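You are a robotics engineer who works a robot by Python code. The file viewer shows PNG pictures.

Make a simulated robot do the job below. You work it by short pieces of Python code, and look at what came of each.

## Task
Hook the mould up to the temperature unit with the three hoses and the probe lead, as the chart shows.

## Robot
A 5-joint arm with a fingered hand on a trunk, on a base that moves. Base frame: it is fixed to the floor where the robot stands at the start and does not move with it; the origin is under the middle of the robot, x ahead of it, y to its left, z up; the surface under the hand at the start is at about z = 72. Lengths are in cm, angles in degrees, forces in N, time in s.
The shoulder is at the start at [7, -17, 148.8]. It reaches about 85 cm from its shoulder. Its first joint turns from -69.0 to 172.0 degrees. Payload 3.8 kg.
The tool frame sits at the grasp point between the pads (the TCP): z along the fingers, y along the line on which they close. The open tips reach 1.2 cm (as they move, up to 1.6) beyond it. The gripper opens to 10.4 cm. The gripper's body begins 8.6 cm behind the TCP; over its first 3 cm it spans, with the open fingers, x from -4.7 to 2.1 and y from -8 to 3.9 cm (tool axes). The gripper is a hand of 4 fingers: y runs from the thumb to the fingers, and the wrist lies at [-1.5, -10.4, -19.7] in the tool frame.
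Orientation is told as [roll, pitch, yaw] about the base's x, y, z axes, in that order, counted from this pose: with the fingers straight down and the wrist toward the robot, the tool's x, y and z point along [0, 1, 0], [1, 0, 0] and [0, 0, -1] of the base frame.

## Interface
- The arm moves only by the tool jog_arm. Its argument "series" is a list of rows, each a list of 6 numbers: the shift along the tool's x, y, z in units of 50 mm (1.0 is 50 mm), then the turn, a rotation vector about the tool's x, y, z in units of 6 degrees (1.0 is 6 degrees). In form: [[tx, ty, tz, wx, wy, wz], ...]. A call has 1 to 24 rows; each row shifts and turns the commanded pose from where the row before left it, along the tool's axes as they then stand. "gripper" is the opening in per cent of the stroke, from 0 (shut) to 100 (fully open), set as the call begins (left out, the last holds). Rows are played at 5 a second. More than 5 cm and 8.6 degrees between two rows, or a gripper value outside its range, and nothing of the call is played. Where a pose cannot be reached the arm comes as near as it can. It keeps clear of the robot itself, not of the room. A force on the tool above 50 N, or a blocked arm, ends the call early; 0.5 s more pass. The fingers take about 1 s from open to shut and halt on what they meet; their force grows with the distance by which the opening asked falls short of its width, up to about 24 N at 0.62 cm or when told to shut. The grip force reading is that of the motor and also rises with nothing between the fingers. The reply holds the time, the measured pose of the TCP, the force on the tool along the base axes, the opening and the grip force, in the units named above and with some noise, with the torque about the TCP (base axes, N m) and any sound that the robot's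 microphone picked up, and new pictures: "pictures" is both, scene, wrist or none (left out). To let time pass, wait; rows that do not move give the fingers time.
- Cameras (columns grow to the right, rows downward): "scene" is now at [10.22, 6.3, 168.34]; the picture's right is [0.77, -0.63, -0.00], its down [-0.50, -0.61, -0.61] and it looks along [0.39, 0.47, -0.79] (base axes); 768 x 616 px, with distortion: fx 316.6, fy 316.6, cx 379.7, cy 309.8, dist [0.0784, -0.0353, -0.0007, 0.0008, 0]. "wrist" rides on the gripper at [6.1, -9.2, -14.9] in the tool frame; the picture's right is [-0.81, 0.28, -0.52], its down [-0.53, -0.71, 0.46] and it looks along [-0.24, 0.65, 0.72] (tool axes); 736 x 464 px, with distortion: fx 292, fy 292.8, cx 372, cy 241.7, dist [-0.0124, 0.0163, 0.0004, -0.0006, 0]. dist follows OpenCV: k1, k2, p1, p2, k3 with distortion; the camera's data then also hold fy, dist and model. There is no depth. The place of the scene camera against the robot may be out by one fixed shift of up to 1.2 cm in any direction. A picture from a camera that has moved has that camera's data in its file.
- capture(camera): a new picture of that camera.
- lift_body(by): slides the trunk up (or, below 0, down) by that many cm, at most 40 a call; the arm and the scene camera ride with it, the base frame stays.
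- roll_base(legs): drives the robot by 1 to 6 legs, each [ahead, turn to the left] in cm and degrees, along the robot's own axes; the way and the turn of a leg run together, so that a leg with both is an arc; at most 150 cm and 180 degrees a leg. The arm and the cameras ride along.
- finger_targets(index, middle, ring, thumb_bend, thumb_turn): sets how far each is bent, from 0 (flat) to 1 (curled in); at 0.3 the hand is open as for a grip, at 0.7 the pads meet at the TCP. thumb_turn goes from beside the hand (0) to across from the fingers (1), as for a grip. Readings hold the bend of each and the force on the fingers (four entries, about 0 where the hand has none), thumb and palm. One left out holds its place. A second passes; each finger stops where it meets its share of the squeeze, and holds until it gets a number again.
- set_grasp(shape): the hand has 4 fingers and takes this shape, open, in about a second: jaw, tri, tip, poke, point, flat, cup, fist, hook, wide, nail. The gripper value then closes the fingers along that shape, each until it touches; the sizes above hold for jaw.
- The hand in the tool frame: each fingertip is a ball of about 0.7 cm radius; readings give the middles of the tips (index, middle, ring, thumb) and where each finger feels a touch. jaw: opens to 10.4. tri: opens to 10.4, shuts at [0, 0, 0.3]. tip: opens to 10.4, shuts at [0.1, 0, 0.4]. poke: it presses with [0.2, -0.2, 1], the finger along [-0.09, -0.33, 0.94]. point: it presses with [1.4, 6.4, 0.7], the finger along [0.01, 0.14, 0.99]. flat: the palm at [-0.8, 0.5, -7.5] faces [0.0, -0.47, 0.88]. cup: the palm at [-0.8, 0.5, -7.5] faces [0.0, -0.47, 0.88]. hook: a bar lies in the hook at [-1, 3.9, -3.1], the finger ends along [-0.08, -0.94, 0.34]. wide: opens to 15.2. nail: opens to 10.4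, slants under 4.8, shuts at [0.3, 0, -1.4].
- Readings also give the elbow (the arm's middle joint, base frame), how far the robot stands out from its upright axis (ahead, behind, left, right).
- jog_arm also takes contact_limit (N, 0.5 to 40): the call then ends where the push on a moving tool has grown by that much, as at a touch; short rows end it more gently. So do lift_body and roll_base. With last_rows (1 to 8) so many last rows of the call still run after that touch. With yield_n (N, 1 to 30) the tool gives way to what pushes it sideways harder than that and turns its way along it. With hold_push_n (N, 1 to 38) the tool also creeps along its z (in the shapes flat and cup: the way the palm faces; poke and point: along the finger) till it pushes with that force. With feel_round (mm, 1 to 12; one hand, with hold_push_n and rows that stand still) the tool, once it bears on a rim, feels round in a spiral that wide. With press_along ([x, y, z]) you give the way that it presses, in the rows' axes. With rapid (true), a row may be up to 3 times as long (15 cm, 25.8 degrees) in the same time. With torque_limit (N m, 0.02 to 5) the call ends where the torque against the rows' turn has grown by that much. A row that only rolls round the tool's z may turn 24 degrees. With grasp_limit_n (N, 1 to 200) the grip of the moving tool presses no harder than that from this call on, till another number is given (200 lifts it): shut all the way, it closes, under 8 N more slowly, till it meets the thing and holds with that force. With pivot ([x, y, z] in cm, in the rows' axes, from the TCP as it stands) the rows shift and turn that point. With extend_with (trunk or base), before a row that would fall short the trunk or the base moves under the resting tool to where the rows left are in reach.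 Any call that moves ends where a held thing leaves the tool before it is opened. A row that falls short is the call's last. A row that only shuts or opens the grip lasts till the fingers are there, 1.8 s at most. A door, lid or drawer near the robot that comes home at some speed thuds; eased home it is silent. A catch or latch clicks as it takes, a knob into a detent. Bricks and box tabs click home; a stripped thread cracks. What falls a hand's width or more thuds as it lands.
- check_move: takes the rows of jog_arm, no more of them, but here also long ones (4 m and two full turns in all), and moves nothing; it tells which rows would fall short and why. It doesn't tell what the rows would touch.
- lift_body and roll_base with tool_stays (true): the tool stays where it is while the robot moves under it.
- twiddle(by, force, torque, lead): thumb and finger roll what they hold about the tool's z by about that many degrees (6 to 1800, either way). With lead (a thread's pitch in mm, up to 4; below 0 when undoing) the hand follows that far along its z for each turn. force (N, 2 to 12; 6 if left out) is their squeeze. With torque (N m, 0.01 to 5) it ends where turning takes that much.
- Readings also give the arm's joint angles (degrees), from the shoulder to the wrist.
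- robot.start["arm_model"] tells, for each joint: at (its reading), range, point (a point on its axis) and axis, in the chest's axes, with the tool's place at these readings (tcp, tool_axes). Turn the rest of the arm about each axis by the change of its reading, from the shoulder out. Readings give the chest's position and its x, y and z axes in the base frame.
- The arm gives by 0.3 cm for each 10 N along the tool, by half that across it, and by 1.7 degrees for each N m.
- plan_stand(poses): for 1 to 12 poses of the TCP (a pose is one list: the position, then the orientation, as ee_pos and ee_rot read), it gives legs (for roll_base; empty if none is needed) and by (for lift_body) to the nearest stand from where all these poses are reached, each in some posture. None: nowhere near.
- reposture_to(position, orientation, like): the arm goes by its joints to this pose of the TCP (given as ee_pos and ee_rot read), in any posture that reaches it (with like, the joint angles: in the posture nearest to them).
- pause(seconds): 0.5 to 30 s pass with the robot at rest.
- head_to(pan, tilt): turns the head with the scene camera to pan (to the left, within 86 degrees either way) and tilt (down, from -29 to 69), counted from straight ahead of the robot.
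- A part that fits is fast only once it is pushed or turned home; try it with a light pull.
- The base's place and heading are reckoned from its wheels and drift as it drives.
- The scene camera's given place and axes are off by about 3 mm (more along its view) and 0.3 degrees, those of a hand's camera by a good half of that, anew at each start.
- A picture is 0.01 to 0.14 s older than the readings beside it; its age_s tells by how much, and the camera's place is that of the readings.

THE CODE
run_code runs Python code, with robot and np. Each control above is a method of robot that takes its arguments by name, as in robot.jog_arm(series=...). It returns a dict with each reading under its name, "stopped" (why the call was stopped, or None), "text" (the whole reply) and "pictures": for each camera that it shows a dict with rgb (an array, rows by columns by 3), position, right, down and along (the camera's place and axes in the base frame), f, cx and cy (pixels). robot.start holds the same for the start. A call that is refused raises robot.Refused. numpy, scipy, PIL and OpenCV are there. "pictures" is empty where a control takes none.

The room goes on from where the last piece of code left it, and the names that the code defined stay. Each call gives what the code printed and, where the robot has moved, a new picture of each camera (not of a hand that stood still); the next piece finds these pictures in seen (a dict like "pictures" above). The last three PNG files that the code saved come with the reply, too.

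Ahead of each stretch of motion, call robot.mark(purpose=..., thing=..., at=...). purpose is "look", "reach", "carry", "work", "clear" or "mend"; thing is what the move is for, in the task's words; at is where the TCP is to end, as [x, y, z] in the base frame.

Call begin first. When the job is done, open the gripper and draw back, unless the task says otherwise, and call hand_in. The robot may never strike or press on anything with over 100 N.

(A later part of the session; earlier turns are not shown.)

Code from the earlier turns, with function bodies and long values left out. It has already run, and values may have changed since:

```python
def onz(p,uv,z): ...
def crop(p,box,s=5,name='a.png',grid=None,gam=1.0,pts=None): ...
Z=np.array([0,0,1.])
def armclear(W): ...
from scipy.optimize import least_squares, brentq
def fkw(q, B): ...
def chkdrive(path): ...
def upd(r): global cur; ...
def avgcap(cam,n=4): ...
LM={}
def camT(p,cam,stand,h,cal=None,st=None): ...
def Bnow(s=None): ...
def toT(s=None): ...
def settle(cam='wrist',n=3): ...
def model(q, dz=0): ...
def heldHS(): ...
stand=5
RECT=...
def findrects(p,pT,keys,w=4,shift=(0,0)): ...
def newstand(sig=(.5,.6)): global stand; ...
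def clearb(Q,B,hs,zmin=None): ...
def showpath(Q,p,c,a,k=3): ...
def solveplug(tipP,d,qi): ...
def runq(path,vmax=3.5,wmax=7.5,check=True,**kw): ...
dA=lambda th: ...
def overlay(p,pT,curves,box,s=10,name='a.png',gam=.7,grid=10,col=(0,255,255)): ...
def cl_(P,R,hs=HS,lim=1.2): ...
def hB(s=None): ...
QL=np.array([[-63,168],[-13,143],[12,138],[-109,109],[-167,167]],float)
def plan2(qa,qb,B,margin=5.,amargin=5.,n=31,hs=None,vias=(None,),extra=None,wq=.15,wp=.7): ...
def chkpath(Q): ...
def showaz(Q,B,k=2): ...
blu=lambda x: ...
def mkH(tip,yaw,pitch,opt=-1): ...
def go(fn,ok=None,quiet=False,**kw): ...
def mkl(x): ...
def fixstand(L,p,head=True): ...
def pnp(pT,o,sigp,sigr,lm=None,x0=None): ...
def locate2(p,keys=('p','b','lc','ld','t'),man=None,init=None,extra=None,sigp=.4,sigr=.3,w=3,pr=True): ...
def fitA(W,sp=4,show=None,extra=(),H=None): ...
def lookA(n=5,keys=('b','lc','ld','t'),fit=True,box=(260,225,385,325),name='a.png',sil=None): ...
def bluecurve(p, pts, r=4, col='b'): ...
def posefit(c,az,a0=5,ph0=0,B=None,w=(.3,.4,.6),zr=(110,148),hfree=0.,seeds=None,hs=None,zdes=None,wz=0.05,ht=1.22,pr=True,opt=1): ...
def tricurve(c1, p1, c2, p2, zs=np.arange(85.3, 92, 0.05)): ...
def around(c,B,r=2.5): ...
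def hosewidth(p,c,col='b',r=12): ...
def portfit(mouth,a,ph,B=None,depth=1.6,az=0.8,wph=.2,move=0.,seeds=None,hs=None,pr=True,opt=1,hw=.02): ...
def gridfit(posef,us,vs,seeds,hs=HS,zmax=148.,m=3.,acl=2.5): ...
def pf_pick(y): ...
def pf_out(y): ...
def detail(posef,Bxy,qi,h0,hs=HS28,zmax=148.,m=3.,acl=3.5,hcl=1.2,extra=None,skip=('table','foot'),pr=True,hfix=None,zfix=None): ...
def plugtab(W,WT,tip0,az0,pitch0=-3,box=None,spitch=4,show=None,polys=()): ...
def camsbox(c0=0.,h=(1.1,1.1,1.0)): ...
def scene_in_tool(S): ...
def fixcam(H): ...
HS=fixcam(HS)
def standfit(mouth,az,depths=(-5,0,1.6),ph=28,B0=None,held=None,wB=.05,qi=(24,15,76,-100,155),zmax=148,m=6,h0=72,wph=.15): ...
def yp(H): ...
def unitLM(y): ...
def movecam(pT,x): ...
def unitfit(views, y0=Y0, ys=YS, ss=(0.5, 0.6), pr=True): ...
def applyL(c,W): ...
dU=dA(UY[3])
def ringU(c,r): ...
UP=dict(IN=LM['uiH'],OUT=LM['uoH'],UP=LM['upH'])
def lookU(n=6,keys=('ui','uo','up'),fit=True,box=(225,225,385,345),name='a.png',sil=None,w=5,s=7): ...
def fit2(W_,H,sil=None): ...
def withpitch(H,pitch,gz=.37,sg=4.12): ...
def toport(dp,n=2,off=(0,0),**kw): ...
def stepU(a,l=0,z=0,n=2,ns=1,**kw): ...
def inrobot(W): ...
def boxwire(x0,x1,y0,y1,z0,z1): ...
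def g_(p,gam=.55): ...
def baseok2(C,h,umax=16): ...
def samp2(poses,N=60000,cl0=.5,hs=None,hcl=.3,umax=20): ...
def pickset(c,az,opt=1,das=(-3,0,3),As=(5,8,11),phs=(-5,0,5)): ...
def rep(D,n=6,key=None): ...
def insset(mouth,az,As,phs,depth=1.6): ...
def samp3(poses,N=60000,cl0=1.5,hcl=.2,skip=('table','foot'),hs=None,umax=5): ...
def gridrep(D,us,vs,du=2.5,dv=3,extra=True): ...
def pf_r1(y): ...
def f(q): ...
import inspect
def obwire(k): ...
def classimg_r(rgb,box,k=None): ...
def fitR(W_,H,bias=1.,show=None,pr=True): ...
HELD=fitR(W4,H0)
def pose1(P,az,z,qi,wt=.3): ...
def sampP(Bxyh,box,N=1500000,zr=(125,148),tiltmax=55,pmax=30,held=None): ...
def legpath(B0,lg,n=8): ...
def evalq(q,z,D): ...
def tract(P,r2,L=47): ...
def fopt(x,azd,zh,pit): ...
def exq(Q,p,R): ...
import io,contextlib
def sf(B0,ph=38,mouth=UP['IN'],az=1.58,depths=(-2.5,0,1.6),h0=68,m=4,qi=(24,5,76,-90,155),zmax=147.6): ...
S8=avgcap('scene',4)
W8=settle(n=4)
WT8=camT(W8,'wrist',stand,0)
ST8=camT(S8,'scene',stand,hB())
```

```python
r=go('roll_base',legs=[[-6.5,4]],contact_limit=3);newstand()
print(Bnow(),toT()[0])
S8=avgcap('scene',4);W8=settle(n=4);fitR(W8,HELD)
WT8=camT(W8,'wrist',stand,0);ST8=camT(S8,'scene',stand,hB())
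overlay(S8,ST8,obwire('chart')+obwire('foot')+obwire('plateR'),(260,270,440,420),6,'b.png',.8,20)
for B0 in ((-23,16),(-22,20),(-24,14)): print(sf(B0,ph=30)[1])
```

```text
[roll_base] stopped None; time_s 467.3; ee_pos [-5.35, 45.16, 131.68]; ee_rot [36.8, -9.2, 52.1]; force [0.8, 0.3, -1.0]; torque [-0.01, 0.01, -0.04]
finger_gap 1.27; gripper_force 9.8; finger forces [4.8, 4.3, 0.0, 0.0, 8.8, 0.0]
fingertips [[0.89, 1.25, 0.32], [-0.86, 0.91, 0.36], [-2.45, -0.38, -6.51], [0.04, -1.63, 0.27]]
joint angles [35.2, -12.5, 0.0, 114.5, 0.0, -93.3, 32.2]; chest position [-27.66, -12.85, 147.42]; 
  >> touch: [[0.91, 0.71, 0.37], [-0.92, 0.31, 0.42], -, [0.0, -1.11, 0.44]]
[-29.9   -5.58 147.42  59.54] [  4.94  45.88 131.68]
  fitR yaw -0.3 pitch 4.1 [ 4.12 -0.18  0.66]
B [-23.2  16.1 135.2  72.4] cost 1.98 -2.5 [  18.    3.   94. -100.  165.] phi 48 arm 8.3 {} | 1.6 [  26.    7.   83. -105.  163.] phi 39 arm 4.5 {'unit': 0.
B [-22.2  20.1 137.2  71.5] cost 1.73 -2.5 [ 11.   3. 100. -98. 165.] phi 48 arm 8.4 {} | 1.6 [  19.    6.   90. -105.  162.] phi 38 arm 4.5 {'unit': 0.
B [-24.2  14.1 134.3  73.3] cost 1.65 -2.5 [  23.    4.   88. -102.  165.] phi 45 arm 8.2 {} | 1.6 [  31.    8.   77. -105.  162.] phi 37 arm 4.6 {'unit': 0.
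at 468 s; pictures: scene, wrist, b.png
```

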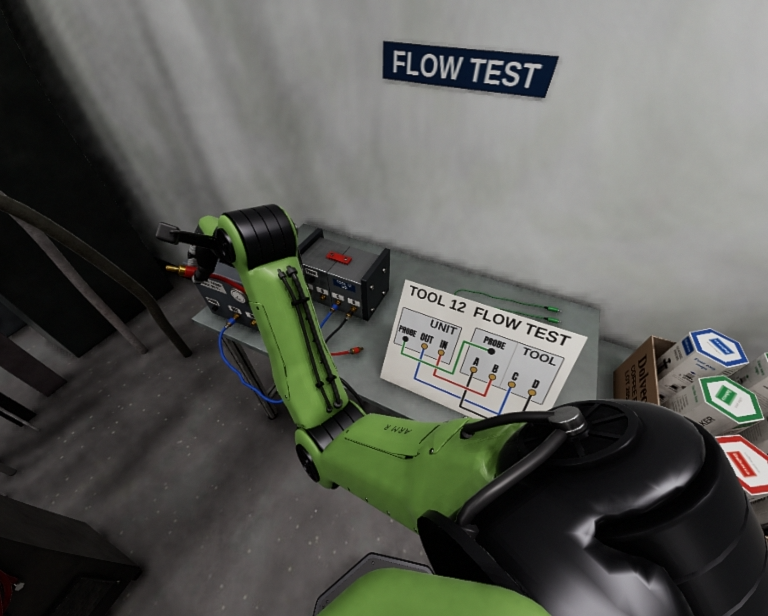

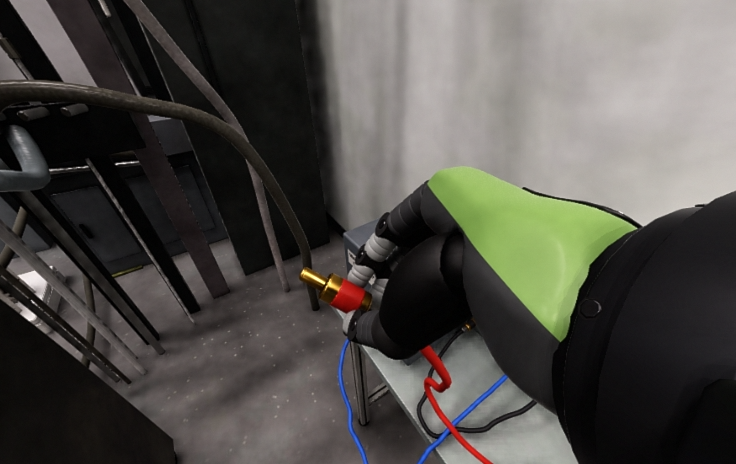

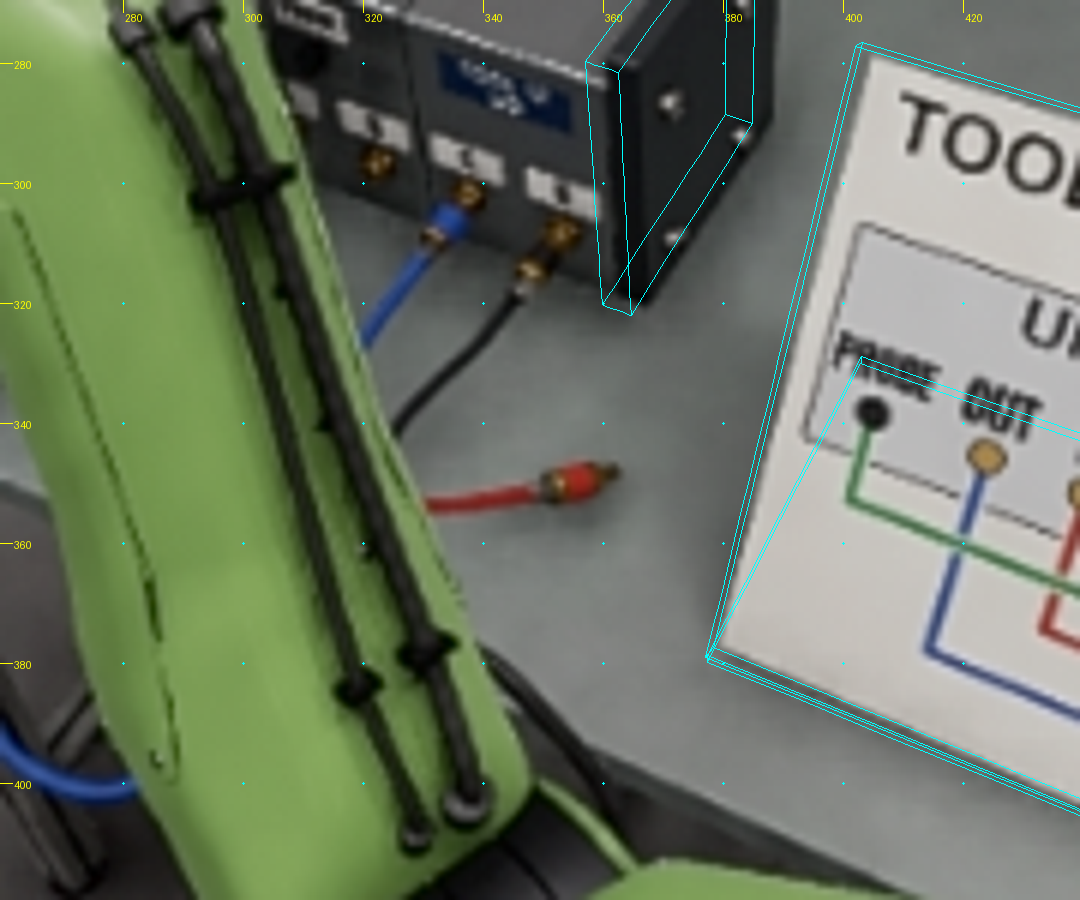

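```python
for px in [(362.5,348),(348,351.5)]: print(px,[onz(ST8,px,z).round(1).tolist() for z in (85.7,88)])
HELD=fitR(W8,HELD)
def insq(Bx,mouth,d,dp,qi,held=None):
    held=held or HELD
    def f(q):
        p,R=fkw(q,Bx)[:2];return np.r_[20*(p+R@held['tip']-mouth-d*dp),400*(R@held['d']-d)]
    s=least_squares(f,qi);q=s.x;p,R,W,_=fkw(q,Bx);z=R[:,2]-d*(R[:,2]@d)
    return q,np.degrees(np.arctan2(z@np.cross(Z,d),-z[2])),armclear(W[None])[0],{k:v[0] for k,v in cl_(p,R,HS,2.5).items()},s.cost
for Bx in ([-24,16,147.4,70],[-24,16,147.4,72],[-24,16,135,70],[-24,16,135,72],[-24,20,147.4,70],[-26,16,147.4,70],[-26,18,147.4,68],[-26,18,140,70]):
    print(Bx)
    for dp in (-4,0,1.6):
        q,ph,ac,c,e=insq(Bx,UP['IN'],dU,dp,[22,4,75,-85,160]);print('    ',dp,q.round(0),'phi %.0f arm %.1f'%(ph,ac),c,'%.2f'%e)
```

```text
(362.5, 348) [[30.8, 30.7, 85.7], [29.4, 29.9, 88.0]]
(348, 351.5) [[27.8, 34.2, 85.7], [26.4, 33.3, 88.0]]
  fitR yaw -0.3 pitch 4.1 [ 4.12 -0.18  0.66]
[-24, 16, 147.4, 70]
     -4 [ 21.   0.  66. -80. 161.] phi 44 arm 8.2 {} 0.00
     0 [ 29.   3.  54. -82. 159.] phi 37 arm 4.7 {'unit': 0.4} 0.00
     1.6 [ 33.   4.  48. -82. 159.] phi 35 arm 3.4 {'unit': 0.5, 'gauge': 1.4, 'nutIN': 1.0} 0.00
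[-24, 16, 147.4, 72]
     -4 [ 22.   2.  65. -83. 163.] phi 40 arm 8.1 {} 0.00
     0 [ 31.   5.  52. -85. 160.] phi 34 arm 4.8 {'unit': 0.5} 0.00
     1.6 [ 34.   6.  46. -84. 159.] phi 32 arm 3.5 {'unit': 0.5, 'gauge': 1.3, 'nutIN': 1.0} 0.00
[-24, 16, 135, 70]
     -4 [  22.    1.   89. -104.  161.] phi 44 arm 8.2 {} 0.00
     0 [  30.    4.   78. -108.  159.] phi 36 arm 4.7 {'unit': 0.5} 0.00
     1.6 [  33.    5.   73. -108.  158.] phi 33 arm 3.5 {'unit': 0.5, 'gauge': 1.4, 'nutIN': 1.0} 0.00
[-24, 16, 135, 72]
     -4 [  24.    2.   87. -108.  162.] phi 39 arm 8.2 {} 0.00
     0 [  31.    6.   76. -111.  160.] phi 32 arm 4.8 {'unit': 0.5} 0.00
     1.6 [  34.    7.   71. -111.  159.] phi 30 arm 3.5 {'unit': 0.5, 'gauge': 1.2, 'nutIN': 1.0} 0.00
[-24, 20, 147.4, 70]
     -4 [ 16.   2.  74. -86. 161.] phi 40 arm 8.1 {} 0.00
     0 [ 24.   5.  63. -89. 159.] phi 33 arm 4.8 {'unit': 0.5} 0.00
     1.6 [ 27.   6.  58. -89. 158.] phi 31 arm 3.5 {'unit': 0.5, 'gauge': 1.3, 'nutIN': 1.0} 0.00
[-26, 16, 147.4, 70]
     -4 [ 25.   2.  60. -82. 160.] phi 40 arm 8.2 {} 0.00
     0 [ 34.   5.  46. -81. 158.] phi 34 arm 4.8 {'unit': 0.5} 0.00
     1.6 [ 37.   6.  40. -80. 157.] phi 33 arm 3.5 {'unit': 0.5, 'gauge': 1.4, 'nutIN': 1.0} 0.00
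[-26, 18, 147.4, 68]
     -4 [ 21.   1.  66. -82. 159.] phi 42 arm 8.1 {} 0.00
     0 [ 29.   4.  54. -83. 157.] phi 36 arm 4.7 {'unit': 0.5} 0.00
     1.6 [ 33.   5.  48. -82. 156.] phi 34 arm 3.5 {'unit': 0.5, 'gauge': 1.4, 'nutIN': 1.0} 0.00
[-26, 18, 140, 70]
     -4 [  22.    3.   80. -101.  160.] phi 38 arm 8.2 {} 0.00
     0 [  30.    6.   68. -102.  158.] phi 31 arm 4.8 {'unit': 0.6} 0.00
     1.6 [  32.    7.   64. -102.  157.] phi 30 arm 3.5 {'unit': 0.5, 'gauge': 1.2, 'nutIN': 1.0} 0.00
at 468 s; pictures: none, as the robot has not moved
```

```python
B=Bnow().copy();hs=heldHS()
def poseq(P,az,pit,qi,Bx=None,wa=.1,wp=.1,wt=.03):
    Bx=B if Bx is None else Bx
    def f(q):
        p,R=fkw(q,Bx)[:2];d=R@HELD['d']
        return np.r_[1*(p-P),wa*((np.degrees(np.arctan2(d[1],d[0]))-az+180)%360-180),wp*(np.degrees(np.arcsin(d[2]))-pit),wt*np.degrees(np.arccos(-R[2,2]))]
    s=least_squares(f,np.clip(qi,QL[:,0]+.1,QL[:,1]-.1),bounds=(QL[:,0],QL[:,1]));p,R,c,a=clearb(s.x[None],Bx,heldHS());d=R[0]@HELD['d']
    print(p[0].round(1),'q',s.x.round(0),'az %.0f pitch %.0f tilt %.0f'%(np.degrees(np.arctan2(d[1],d[0])),np.degrees(np.arcsin(d[2])),np.degrees(np.arccos(-R[0][2,2]))),'hand %.1f arm %.1f'%(c[0],a[0]));return s.x
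Pm=np.r_[B[:2]+62*dA(B[3]-8.5)[:2],102]
for az in (115,100,85): qm=poseq(Pm,az,12,[20,-5,80,-70,50])
qm=poseq(Pm,100,12,[20,-5,80,-70,50])
Qm=np.linspace(cur.q,qm,9);showpath(Qm,*[x for i,x in enumerate(clearb(Qm,B,hs)) if i!=1],2);showaz(Qm,B)
lg=[[2,19],[22.5,-7.5]];D=legpath(B,lg,8);P,RR,c,a=evalq(qm,B[2],D);print(D[-1].round(1),c.min(),a.min(),P[::2].round(0).tolist(),chkdrive(D));print(tract(P,(27,33.5),49)[-1])
```

```text
[  9.1  42.6 102. ] q [ 30.  -4.  73. -80.  39.] az 116 pitch 13 tilt 27 hand 15.7 arm 22.6
[  9.1  42.6 102. ] q [ 32.  -3.  70. -84.  53.] az 101 pitch 12 tilt 32 hand 16.0 arm 22.5
[  9.1  42.6 102. ] q [ 32.  -3.  70. -87.  68.] az 86 pitch 12 tilt 37 hand 15.9 arm 22.4
[  9.1  42.6 102. ] q [ 32.  -3.  70. -84.  53.] az 101 pitch 12 tilt 32 hand 16.0 arm 22.5
    [ 35. -12. 114. -93.  32.] [  4.8  45.9 131.8] hand 29.9 arm 29.1
    [ 34. -10. 103. -91.  37.] [  6.2  47.2 124.7] hand 23.4 arm 28.0
    [ 33.  -8.  92. -89.  43.] [  7.4  47.1 117.2] hand 17.9 arm 26.9
    [ 32.  -6.  81. -86.  48.] [  8.4  45.6 109.5] hand 14.7 arm 25.3
    [ 32.  -3.  70. -84.  53.] [  9.1  42.6 102. ] hand 16.0 arm 22.5
[[135, 32], [126, 30], [117, 26], [108, 20], [101, 12]]
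[-23.3  18.   71. ] 7.155521165488215 15.106214517011747 [[9.0, 43.0, 102.0], [5.0, 46.0, 102.0], [1.0, 49.0, 102.0], [-3.0, 52.0, 102.0], [-8.0, 55.0, 102.0], [-5.0, 59.0, 102.0], [-2.0, 64.0, 102.0], [2.0, 69.0, 102.0], [5.0, 73.0, 102.0]] max u of body -8.7, nearest leg 56.2, min u -29.9
[27.  33.5]
at 468 s; pictures: none, as the robot has not moved
```

```python
r=runq([cur.q,qm],vmax=3,wmax=7)
W9=settle(n=4);fitR(W9,HELD);S9=avgcap('scene',4);crop(S9,(180,250,440,450),5,'b.png',20,.8)
```

```text
rows 12
stopped None; time_s 470.6; ee_pos [-0.4, 42.88, 101.9]; ee_rot [18.1, 27.3, 30.3]; force [-0.8, -0.5, -0.9]; torque [0.01, 0.02, -0.04]
finger_gap 1.27; gripper_force 9.7; finger forces [4.8, 4.3, 0.0, 0.0, 8.6, 0.1]
fingertips [[0.96, 1.13, 0.26], [-0.86, 0.91, 0.36], [-2.45, -0.38, -6.51], [0.04, -1.63, 0.27]]
joint angles [31.5, -3.4, 0.0, 70.2, 0.0, -83.9, 53.3]; chest position [-27.67, -12.89, 147.42]; 
  >> touch: [[0.95, 0.62, 0.3], [-0.91, 0.38, 0.44], -, [-0.06, -1.12, 0.43]]
  >> joints allow a turn about the tool's z of: [0.0, 0.0]
q err [-0.07  0.02 -0.06  0.22 -0.06]
  fitR yaw 1.6 pitch 6.8 [ 4.06 -0.06  0.85]
at 471 s; pictures: scene, wrist, b.png
```

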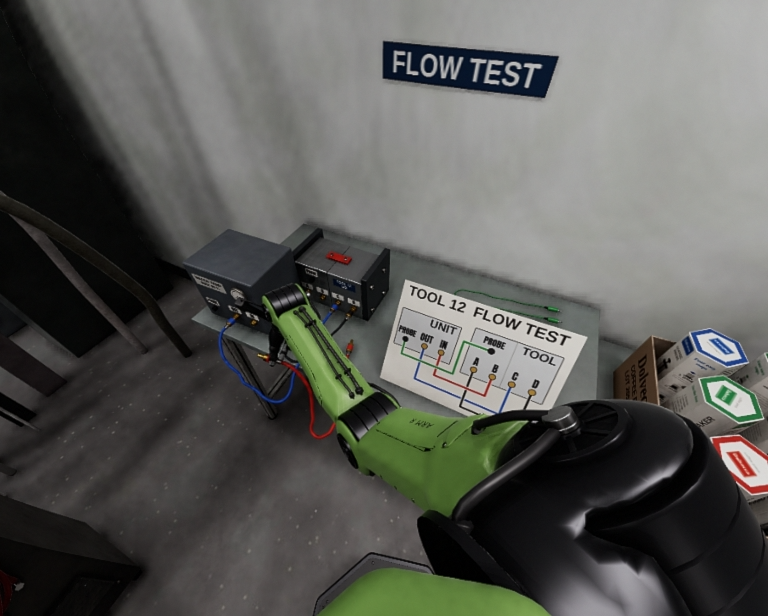

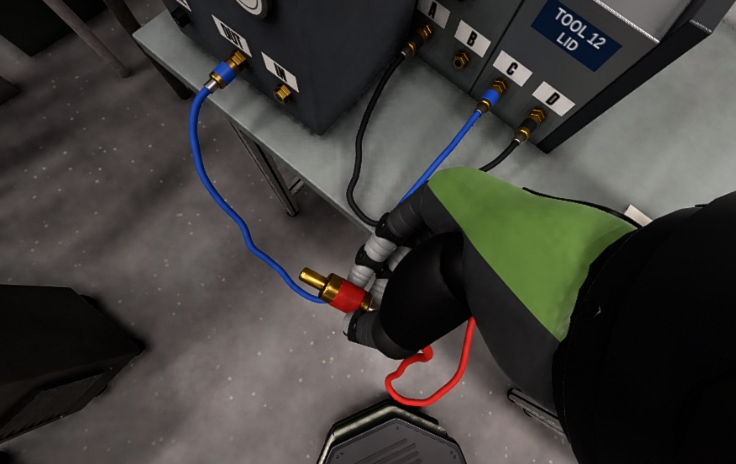

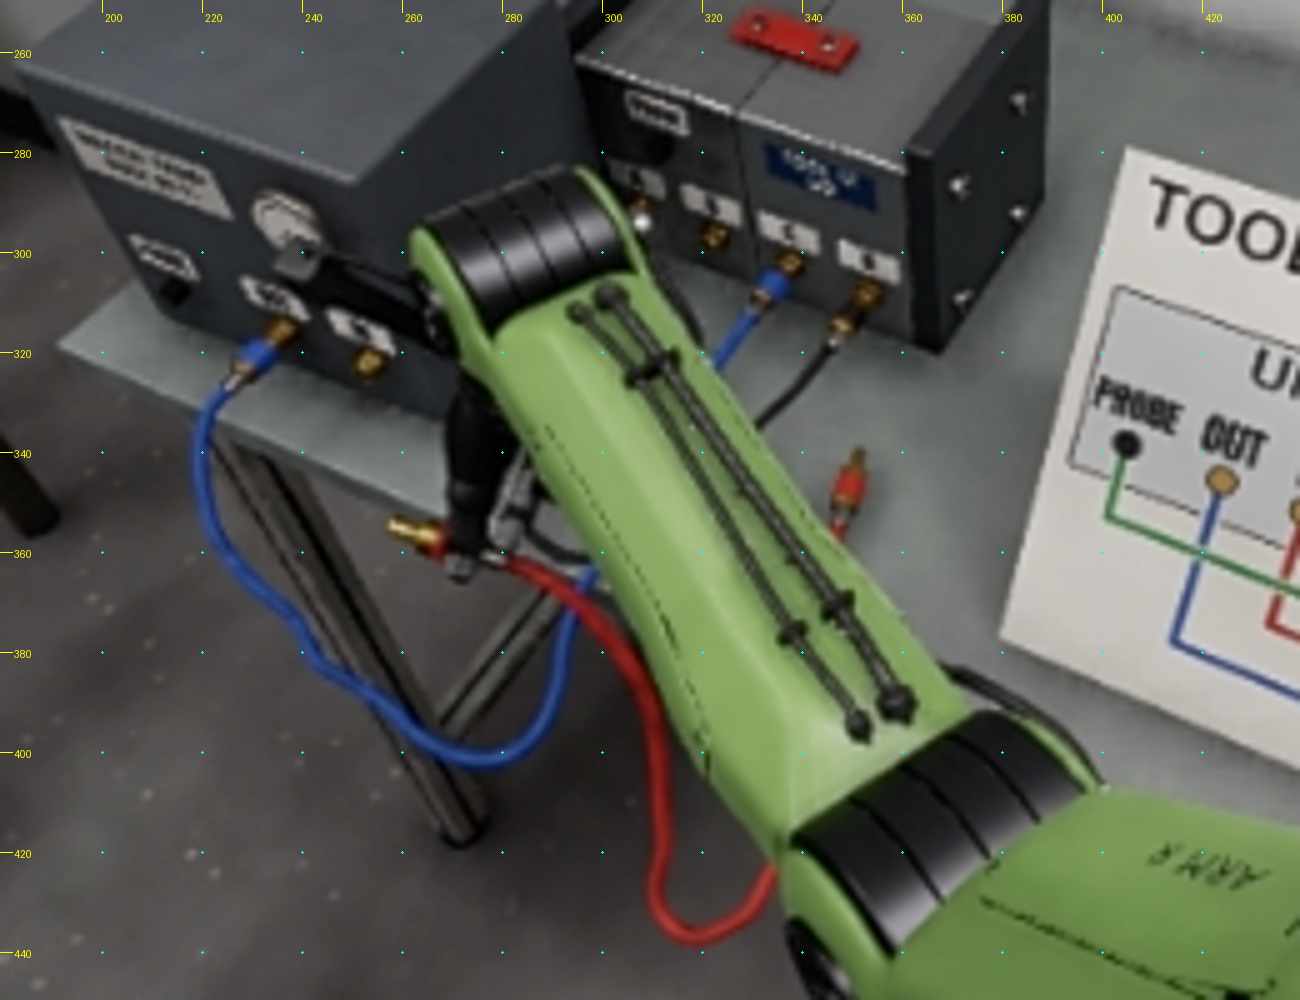

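```python
print(LM.keys() if isinstance(LM,dict) else LM, RECT.keys())
WT9=camT(W9,'wrist',stand,0)
overlay(W9,WT9,[np.array([LM[k] for k in v+[v[0]]]) if isinstance(v,list) and isinstance(v[0],str) else np.vstack([v,v[:1]]) for kk,v in RECT.items()],(180,0,640,160),3,'a.png',.8,20)
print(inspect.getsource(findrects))
```

```text
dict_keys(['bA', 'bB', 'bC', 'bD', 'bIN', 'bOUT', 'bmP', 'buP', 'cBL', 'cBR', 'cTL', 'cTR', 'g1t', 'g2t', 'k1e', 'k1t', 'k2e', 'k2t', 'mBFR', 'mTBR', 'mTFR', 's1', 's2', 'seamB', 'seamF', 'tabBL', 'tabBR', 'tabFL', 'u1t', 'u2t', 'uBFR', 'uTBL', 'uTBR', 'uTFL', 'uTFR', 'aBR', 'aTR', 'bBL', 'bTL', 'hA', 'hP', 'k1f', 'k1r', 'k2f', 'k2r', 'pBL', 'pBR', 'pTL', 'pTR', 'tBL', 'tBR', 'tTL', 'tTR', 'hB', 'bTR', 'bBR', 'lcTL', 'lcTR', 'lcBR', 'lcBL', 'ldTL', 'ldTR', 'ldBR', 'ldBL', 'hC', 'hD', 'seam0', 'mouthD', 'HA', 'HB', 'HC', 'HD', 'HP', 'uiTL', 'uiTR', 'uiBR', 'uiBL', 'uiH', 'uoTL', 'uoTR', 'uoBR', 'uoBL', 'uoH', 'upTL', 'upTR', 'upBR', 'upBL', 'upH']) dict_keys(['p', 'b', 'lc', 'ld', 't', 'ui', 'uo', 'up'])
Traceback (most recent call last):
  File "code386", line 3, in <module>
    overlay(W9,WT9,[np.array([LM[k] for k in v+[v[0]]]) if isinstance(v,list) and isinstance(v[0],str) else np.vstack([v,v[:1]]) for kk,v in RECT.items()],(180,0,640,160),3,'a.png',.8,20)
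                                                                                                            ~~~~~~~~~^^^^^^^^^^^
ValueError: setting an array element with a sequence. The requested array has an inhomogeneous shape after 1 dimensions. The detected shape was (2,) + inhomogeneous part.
at 471 s; pictures: none, as the robot has not moved
```

```python
print(RECT)
def lab(keys=None): return [np.array([LM[k+s] for s in('TL','TR','BR','BL','TL')]) for k in (keys or RECT)]
overlay(W9,WT9,lab(),(180,0,640,160),3,'a.png',.8,20)
```

```text
{'p': (['pTL', 'pTR', 'pBR', 'pBL'], 1), 'b': (['bTL', 'bTR', 'bBR', 'bBL'], 1), 'lc': (['lcTL', 'lcTR', 'lcBR', 'lcBL'], 1), 'ld': (['ldTL', 'ldTR', 'ldBR', 'ldBL'], 1), 't': (['tTL', 'tTR', 'tBR', 'tBL'], -1), 'ui': (['uiTL', 'uiTR', 'uiBR', 'uiBL'], 1), 'uo': (['uoTL', 'uoTR', 'uoBR', 'uoBL'], 1), 'up': (['upTL', 'upTR', 'upBR', 'upBL'], 1)}
at 471 s; pictures: a.png
```

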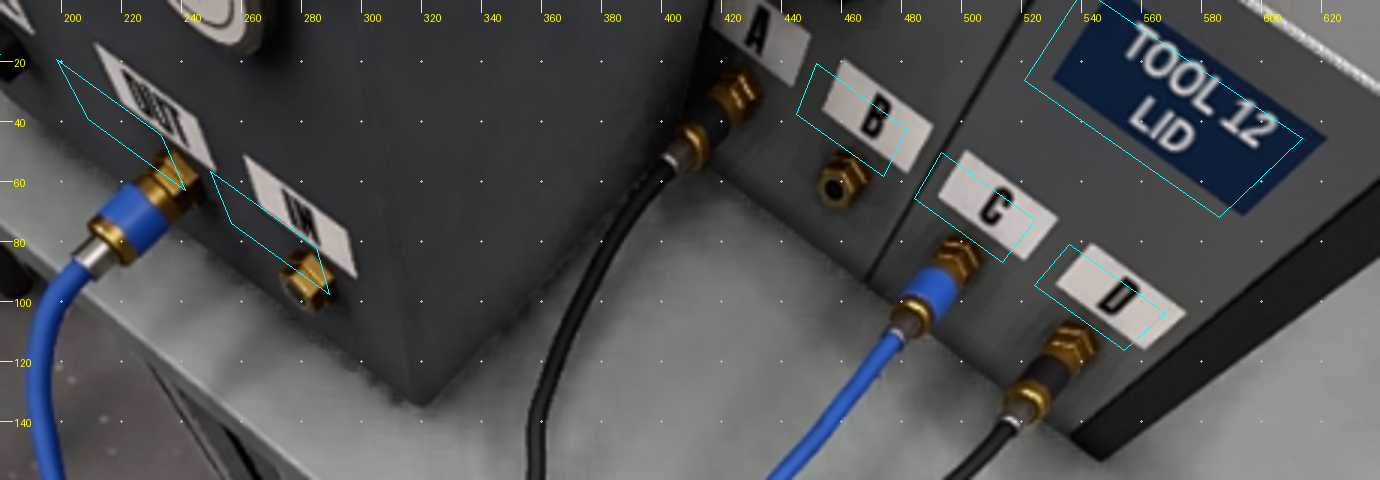

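```python
man={'uiTL':(261.5,52),'uiBR':(298,92),'bTL':(459.5,20),'bBR':(482,57),'ldTL':(543,81),'ldTR':(574.5,104),'uoTL':(211.5,14.5)}
L=locate2(W9,('ui','uo','b','lc','ld'),man=man,sigp=2,sigr=1.5);fixstand(L,W9,True)
overlay(W9,L,lab(),(180,0,640,160),3,'a.png',.8,20)
B=Bnow().copy();print(B)
ST9=camT(S9,'scene',stand,hB());print(onz(ST9,(351.5,340),86),onz(ST9,(347.3,355),86))
from scipy.optimize import fsolve
BIN=np.array([-23.8,18,71])
s=least_squares(lambda x:np.r_[legpath(B,[[2,x[0]],[x[1],x[2]]])[-1]-BIN],[19,22,-7]);lg=[[2,round(s.x[0],1)],[round(s.x[1],1),round(s.x[2],1)]];print(lg)
D=legpath(B,lg,8);P,RR,c,a=evalq(cur.q,B[2],D);print(D[-1].round(1),c.min(),a.min(),P[::2].round(0).tolist(),chkdrive(D));print(tract(P,(26,33.5),49)[-1])
```

```text
locate 20 shift [-0.78 -0.14  0.03  0.14 -0.04  1.26] rms 0.19 TCP [  8.63  42.55 101.9 ]
stand moved [ 0.32 -0.93  0.03] turn 1.26
[-29.6   -6.55 147.42  60.74]
[31.32 35.53 86.  ] [25.83 33.93 86.  ]
[[2, 22.5], [23.3, -12.2]]
[-23.8  18.   71. ] 7.606405546792816 15.381169199962283 [[8.0, 42.0, 102.0], [4.0, 46.0, 102.0], [-1.0, 50.0, 102.0], [-7.0, 53.0, 102.0], [-13.0, 55.0, 102.0], [-9.0, 60.0, 102.0], [-4.0, 65.0, 102.0], [0.0, 69.0, 102.0], [5.0, 73.0, 102.0]] max u of body -9.2, nearest leg 55.5, min u -29.6
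[26.  33.5]
at 471 s; pictures: a.png
```

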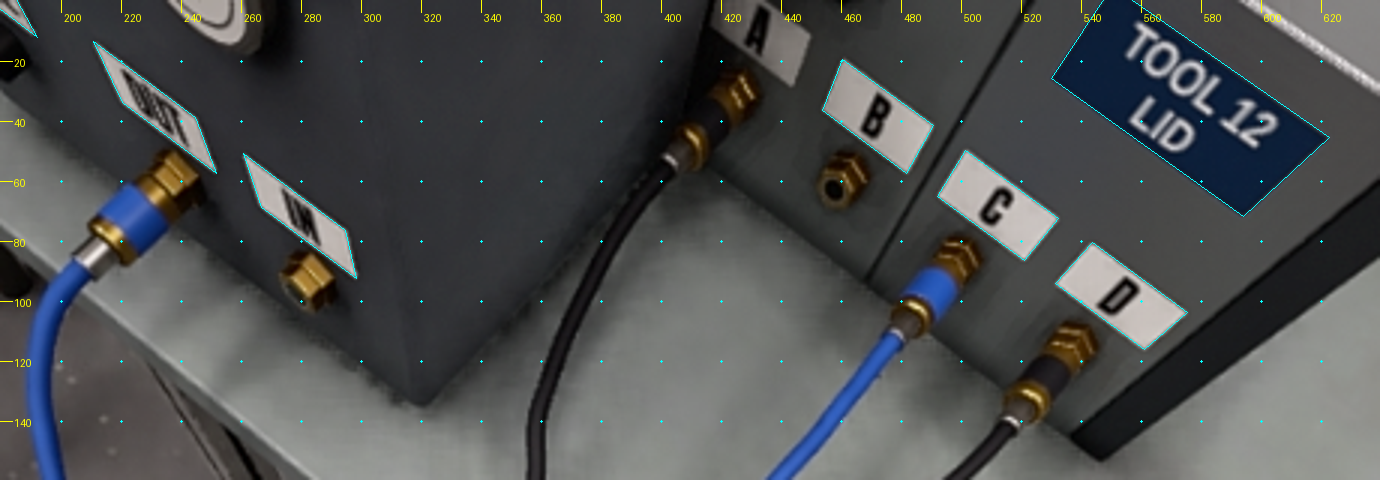

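```python
lg=[[0,15.5],[24.5,-5]];D=legpath(B,lg,8);P,RR,c,a=evalq(cur.q,B[2],D);print(D[-1].round(1),c.min())
r=go('roll_base',legs=lg,contact_limit=3);newstand()
print(Bnow(),toT()[0])
W9=settle(n=4);fitR(W9,HELD);S9=avgcap('scene',4);crop(S9,(220,260,500,480),5,'b.png',20,.8)
```

```text
[-22.7  17.   71.2] 6.487886087808402
[roll_base] stopped None; time_s 478.3; ee_pos [-9.96, 70.59, 101.77]; ee_rot [18.1, 27.4, 41.3]; force [0.2, 0.3, -0.4]; torque [-0.01, 0.0, -0.01]
finger_gap 1.17; gripper_force 10.3; finger forces [4.5, 4.7, 0.1, 0.1, 8.1, 0.0]
fingertips [[0.8, 1.14, 0.43], [-0.86, 0.91, 0.36], [-2.45, -0.38, -6.51], [-0.04, -1.45, 0.34]]
joint angles [31.5, -3.4, 0.0, 70.1, 0.0, -83.9, 53.3]; chest position [-25.88, 10.84, 147.46]; 
  >> touch: [[0.79, 0.72, 0.41], [-0.94, 0.4, 0.29], -, [0.0, -1.06, 0.36]]
[-22.99  16.31 147.46  71.68] [  4.81  71.54 101.77]
  fitR yaw 2.0 pitch 6.8 [ 4.07 -0.05  0.86]
at 479 s; pictures: scene, wrist, b.png
```

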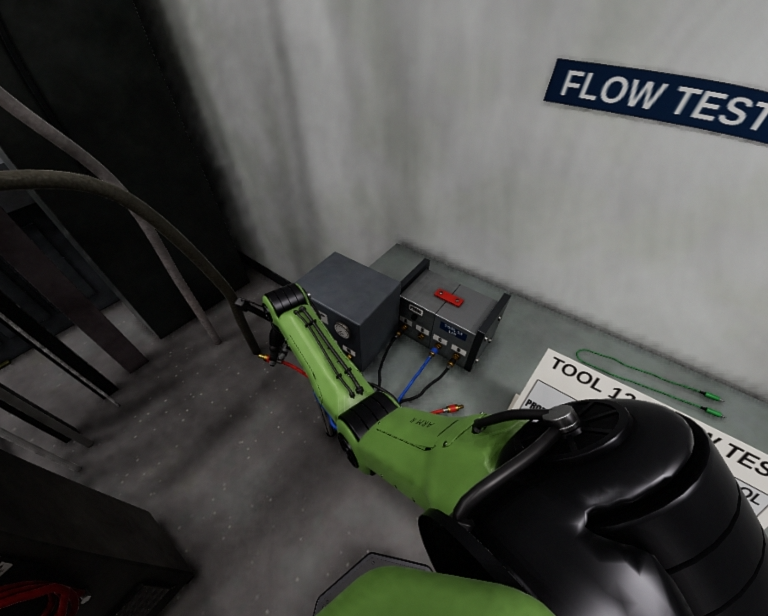

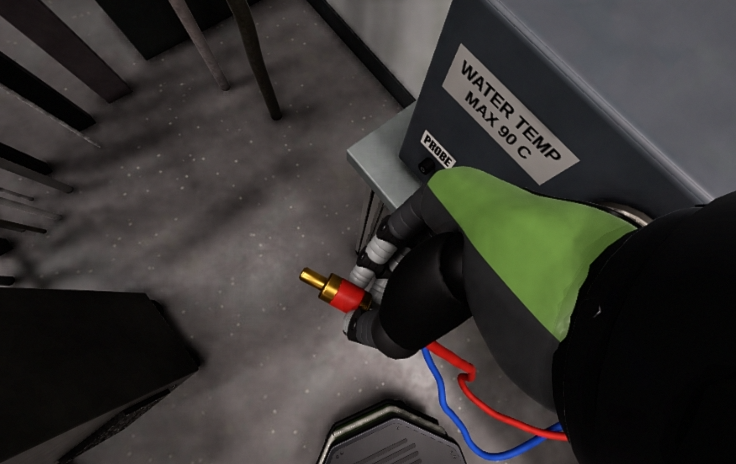

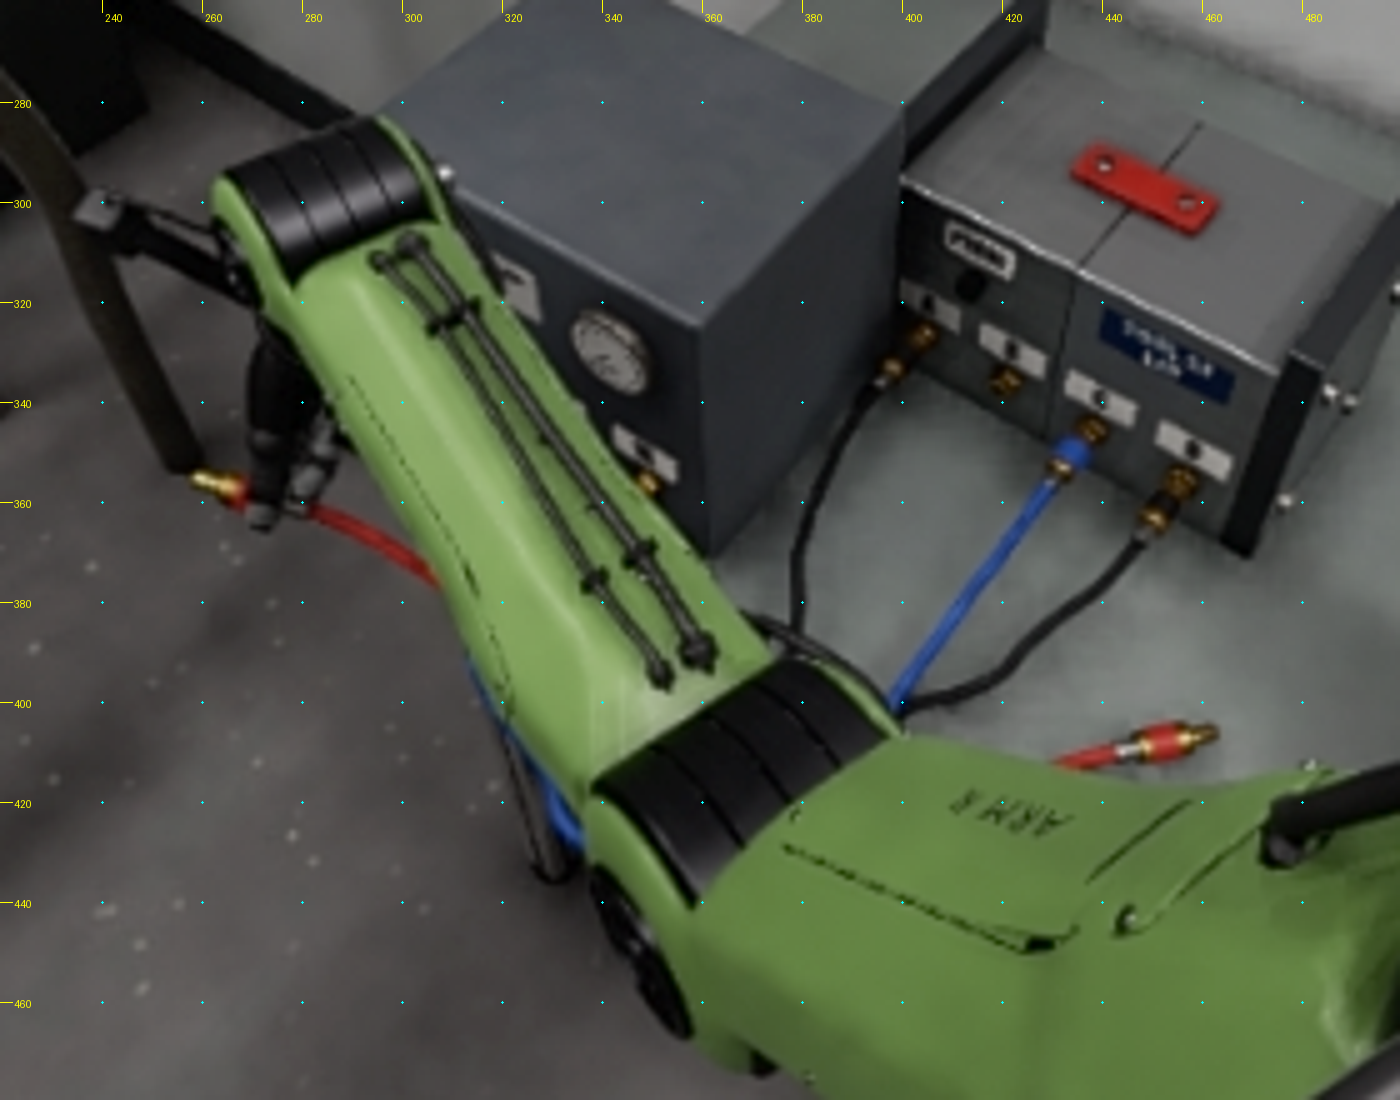

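```python
ST9=camT(S9,'scene',stand,hB());WT9=camT(W9,'wrist',stand,0)
overlay(S9,ST9,lab()+obwire('unit'),(300,270,500,420),6,'b.png',.8,20)
overlay(W9,WT9,lab(['up'])+obwire('unit'),(380,0,660,240),4,'a.png',.8,20)
print(onz(ST9,(463,406),86),onz(ST9,(442.5,410),86))
HELD=fitR(W9,HELD);B=Bnow().copy()
for dp in (-8,-5,-2.5,0,1.6):
    q,ph,ac,c,e=insq(B,UP['IN'],dU,dp,[22,4,75,-85,160]);print('    ',dp,q.round(0),'phi %.0f arm %.1f'%(ph,ac),c,'%.2f'%e)
```

```text
[29.85 31.08 86.  ] [25.55 34.88 86.  ]
  fitR yaw 2.0 pitch 6.8 [ 4.07 -0.05  0.86]
     -8 [  5.  -2.  81. -59. 164.] phi 63 arm 14.6 {} 0.00
     -5 [ 10.   0.  77. -68. 164.] phi 55 arm 11.0 {} 0.00
     -2.5 [ 16.   2.  72. -74. 163.] phi 49 arm 8.2 {} 0.00
     0 [ 21.   4.  66. -78. 162.] phi 44 arm 5.6 {'unit': 0.8, 'nutIN': 2.5} 0.00
     1.6 [ 24.   5.  61. -79. 161.] phi 41 arm 4.2 {'unit': 0.5, 'gauge': 2.1, 'nutIN': 0.9} 0.00
at 479 s; pictures: b.png, a.png
```

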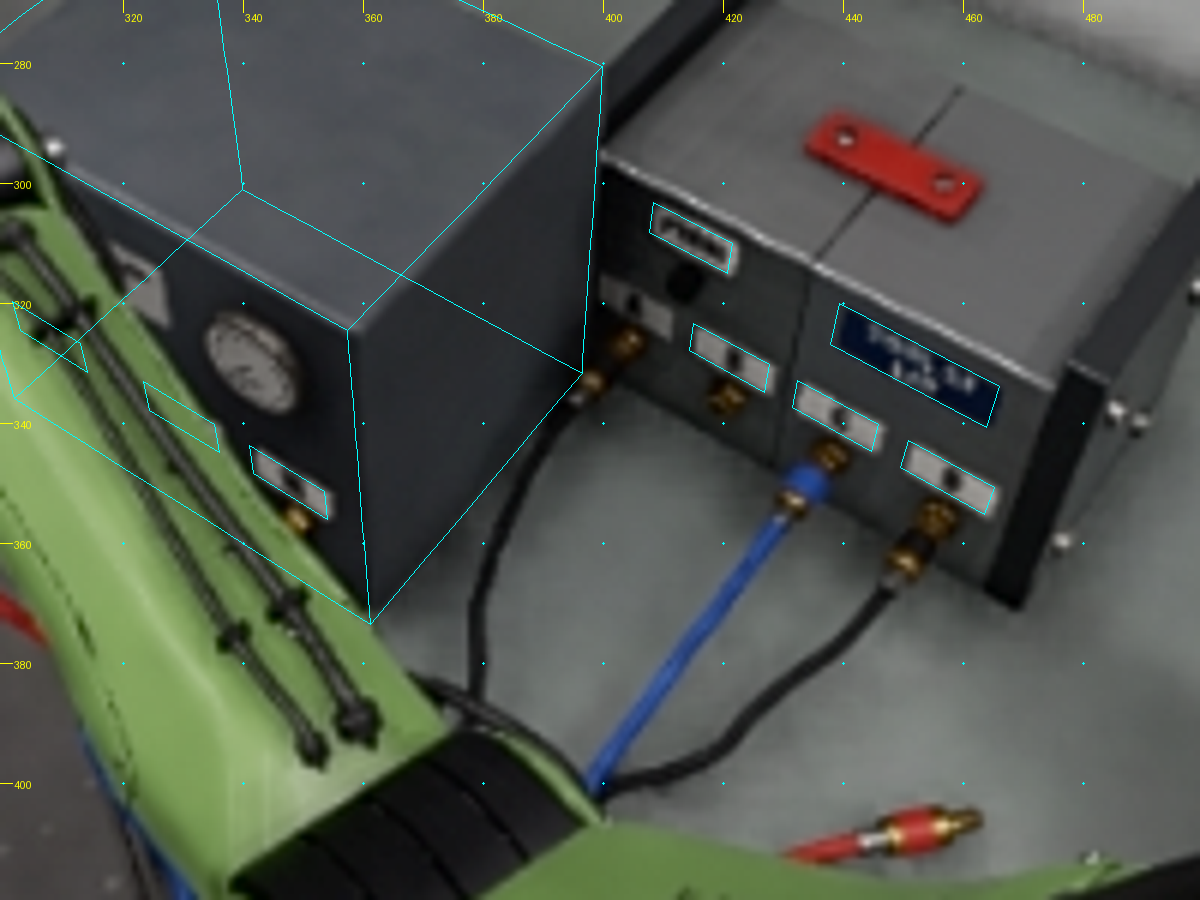

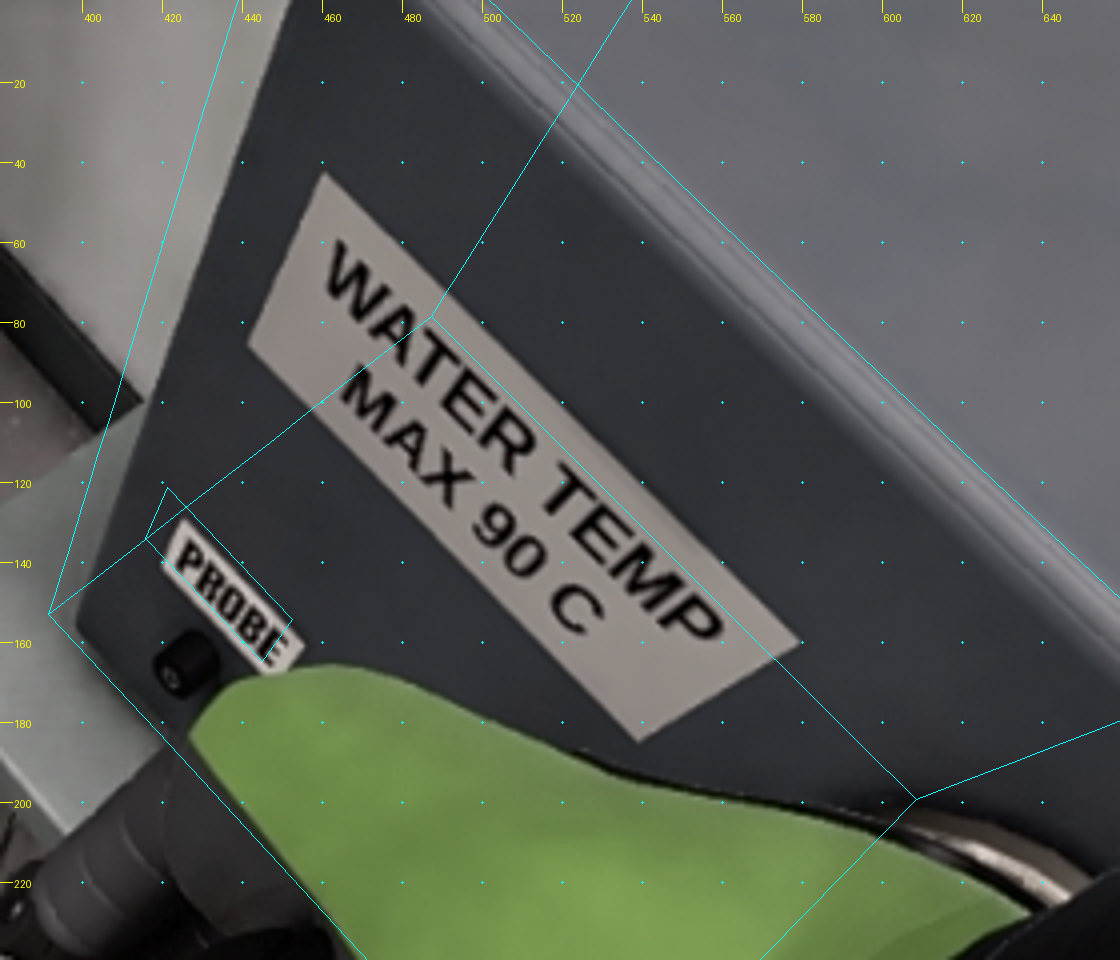

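```python
L=locate2(W9,(),man={'upTL':(425.3,129),'upTR':(455.6,161),'upBL':(420,141)},sigp=1,sigr=.15) if False else None
pT,x,rms=pnp(WT9,{'upTL':(425.3,129),'upTR':(455.6,161),'upBL':(420,141)},1,.1);print(x.round(2),rms)
for dB in ([0,0,0,0],[0,0,0,2],[0,0,0,4],[0,0,-8,0],[0,0,-8,2],[1.2,3.8,0,0]):
    Bx=B+dB+[x[0],x[1],0,0];print(dB)
    for dp in (-4,0,1.6):
        q,ph,ac,c,e=insq(Bx,UP['IN'],dU,dp,[22,4,75,-85,160]);print('    ',dp,q.round(0),'phi %.0f arm %.1f'%(ph,ac),c,'%.2f'%e)
```

```text
[-0.45  0.54  1.08  0.01 -0.    0.  ] 0.0727710301106372
[0, 0, 0, 0]
     -4 [ 13.   2.  75. -73. 163.] phi 51 arm 9.7 {} 0.00
     0 [ 21.   5.  66. -79. 162.] phi 43 arm 5.6 {'unit': 0.9, 'nutIN': 2.5} 0.00
     1.6 [ 24.   6.  61. -80. 161.] phi 40 arm 4.2 {'unit': 0.5, 'gauge': 2.1, 'nutIN': 0.9} 0.00
[0, 0, 0, 2]
     -4 [ 14.   3.  75. -77. 165.] phi 48 arm 9.5 {} 0.00
     0 [ 22.   6.  64. -83. 163.] phi 39 arm 5.7 {'unit': 1.1, 'nutIN': 2.5} 0.00
     1.6 [ 25.   7.  59. -83. 162.] phi 36 arm 4.3 {'unit': 0.7, 'gauge': 2.0, 'nutIN': 0.9} 0.00
[0, 0, 0, 4]
     -4 [ 15.   5.  74. -81. 166.] phi 44 arm 9.3 {} 0.00
     0 [ 23.   8.  63. -86. 164.] phi 35 arm 5.8 {'unit': 1.2, 'nutIN': 2.5} 0.00
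     1.6 [ 26.   9.  57. -86. 162.] phi 33 arm 4.4 {'unit': 0.8, 'gauge': 1.9, 'nutIN': 0.9} 0.00
[0, 0, -8, 0]
     -4 [ 13.   2.  91. -90. 163.] phi 51 arm 9.6 {} 0.00
     0 [ 21.   5.  81. -97. 161.] phi 41 arm 5.6 {'unit': 1.0, 'nutIN': 2.5} 0.00
     1.6 [ 24.   6.  77. -98. 160.] phi 38 arm 4.3 {'unit': 0.6, 'gauge': 2.0, 'nutIN': 0.9} 0.00
[0, 0, -8, 2]
     -4 [ 15.   4.  90. -94. 165.] phi 46 arm 9.4 {} 0.00
     0 [  23.    7.   79. -100.  162.] phi 37 arm 5.7 {'unit': 1.1, 'nutIN': 2.5} 0.00
     1.6 [  26.    8.   75. -101.  161.] phi 34 arm 4.4 {'unit': 0.7, 'gauge': 1.9, 'nutIN': 0.9} 0.00
[1.2, 3.8, 0, 0]
     -4 [  6.   2.  85. -75. 163.] phi 51 arm 9.6 {} 0.00
     0 [ 14.   5.  76. -84. 162.] phi 41 arm 5.6 {'unit': 1.0, 'nutIN': 2.5} 0.00
     1.6 [ 17.   6.  72. -86. 161.] phi 38 arm 4.3 {'unit': 0.6, 'gauge': 2.0, 'nutIN': 0.9} 0.00
at 479 s; pictures: none, as the robot has not moved
```

```python
SOCK=UP['IN'].copy();hs=heldHS()
qe,e_,ph=solveplug(SOCK-dU*4.5+Z*.3,dU,np.array([12,2,75,-72,163.]));print(qe,e_,ph)
def exq(Q,p,R):
    d=R@HELD['d'];return .08*(np.degrees(np.arcsin(d[:,2]))-np.linspace(12,0,len(Q)))
Q,p,c,a=plan2(cur.q,qe,B,margin=5,amargin=6,extra=exq);showpath(Q,p,c,a);showaz(Q,B,3);print(chkpath(Q))
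```

```text
[ 11.41   0.61  77.19 -70.68 163.78] 8.428308945287746e-13 54.01702619125541
    [ 32.  -3.  70. -84.  53.] [  5.   71.6 101.9] hand 7.0 arm 15.2
    [ 28.  -3.  73. -84.  65.] [  5.4  70.4 100.6] hand 6.5 arm 14.2
    [ 25.  -2.  75. -84.  76.] [ 5.8 69.3 99.5] hand 6.4 arm 13.3
    [ 23.  -2.  77. -84.  87.] [ 6.2 68.2 98.5] hand 6.0 arm 12.7
    [ 21.  -1.  79. -85.  98.] [ 6.6 67.1 97.5] hand 5.9 arm 12.1
    [ 18.  -1.  80. -84. 110.] [ 7.  65.8 96.4] hand 6.1 arm 11.8
    [ 15.  -1.  82. -84. 121.] [ 7.4 64.3 95.3] hand 5.4 arm 11.8
    [ 12.  -1.  84. -82. 133.] [ 8.  63.  94.2] hand 5.0 arm 11.8
    [ 10.  -0.  83. -79. 144.] [ 8.9 62.4 93.2] hand 5.1 arm 11.8
    [ 10.   0.  81. -75. 154.] [10.1 62.5 92.2] hand 5.1 arm 11.3
    [ 11.   1.  77. -71. 164.] [11.5 63.1 91.3] hand 4.5 arm 10.4
[[112, 9], [100, 10], [89, 9], [77, 9], [66, 8], [55, 6], [43, 5], [32, 4], [21, 2], [11, 1], [1, 0]]
every row is in reach
at 479 s; pictures: scene, wrist
```

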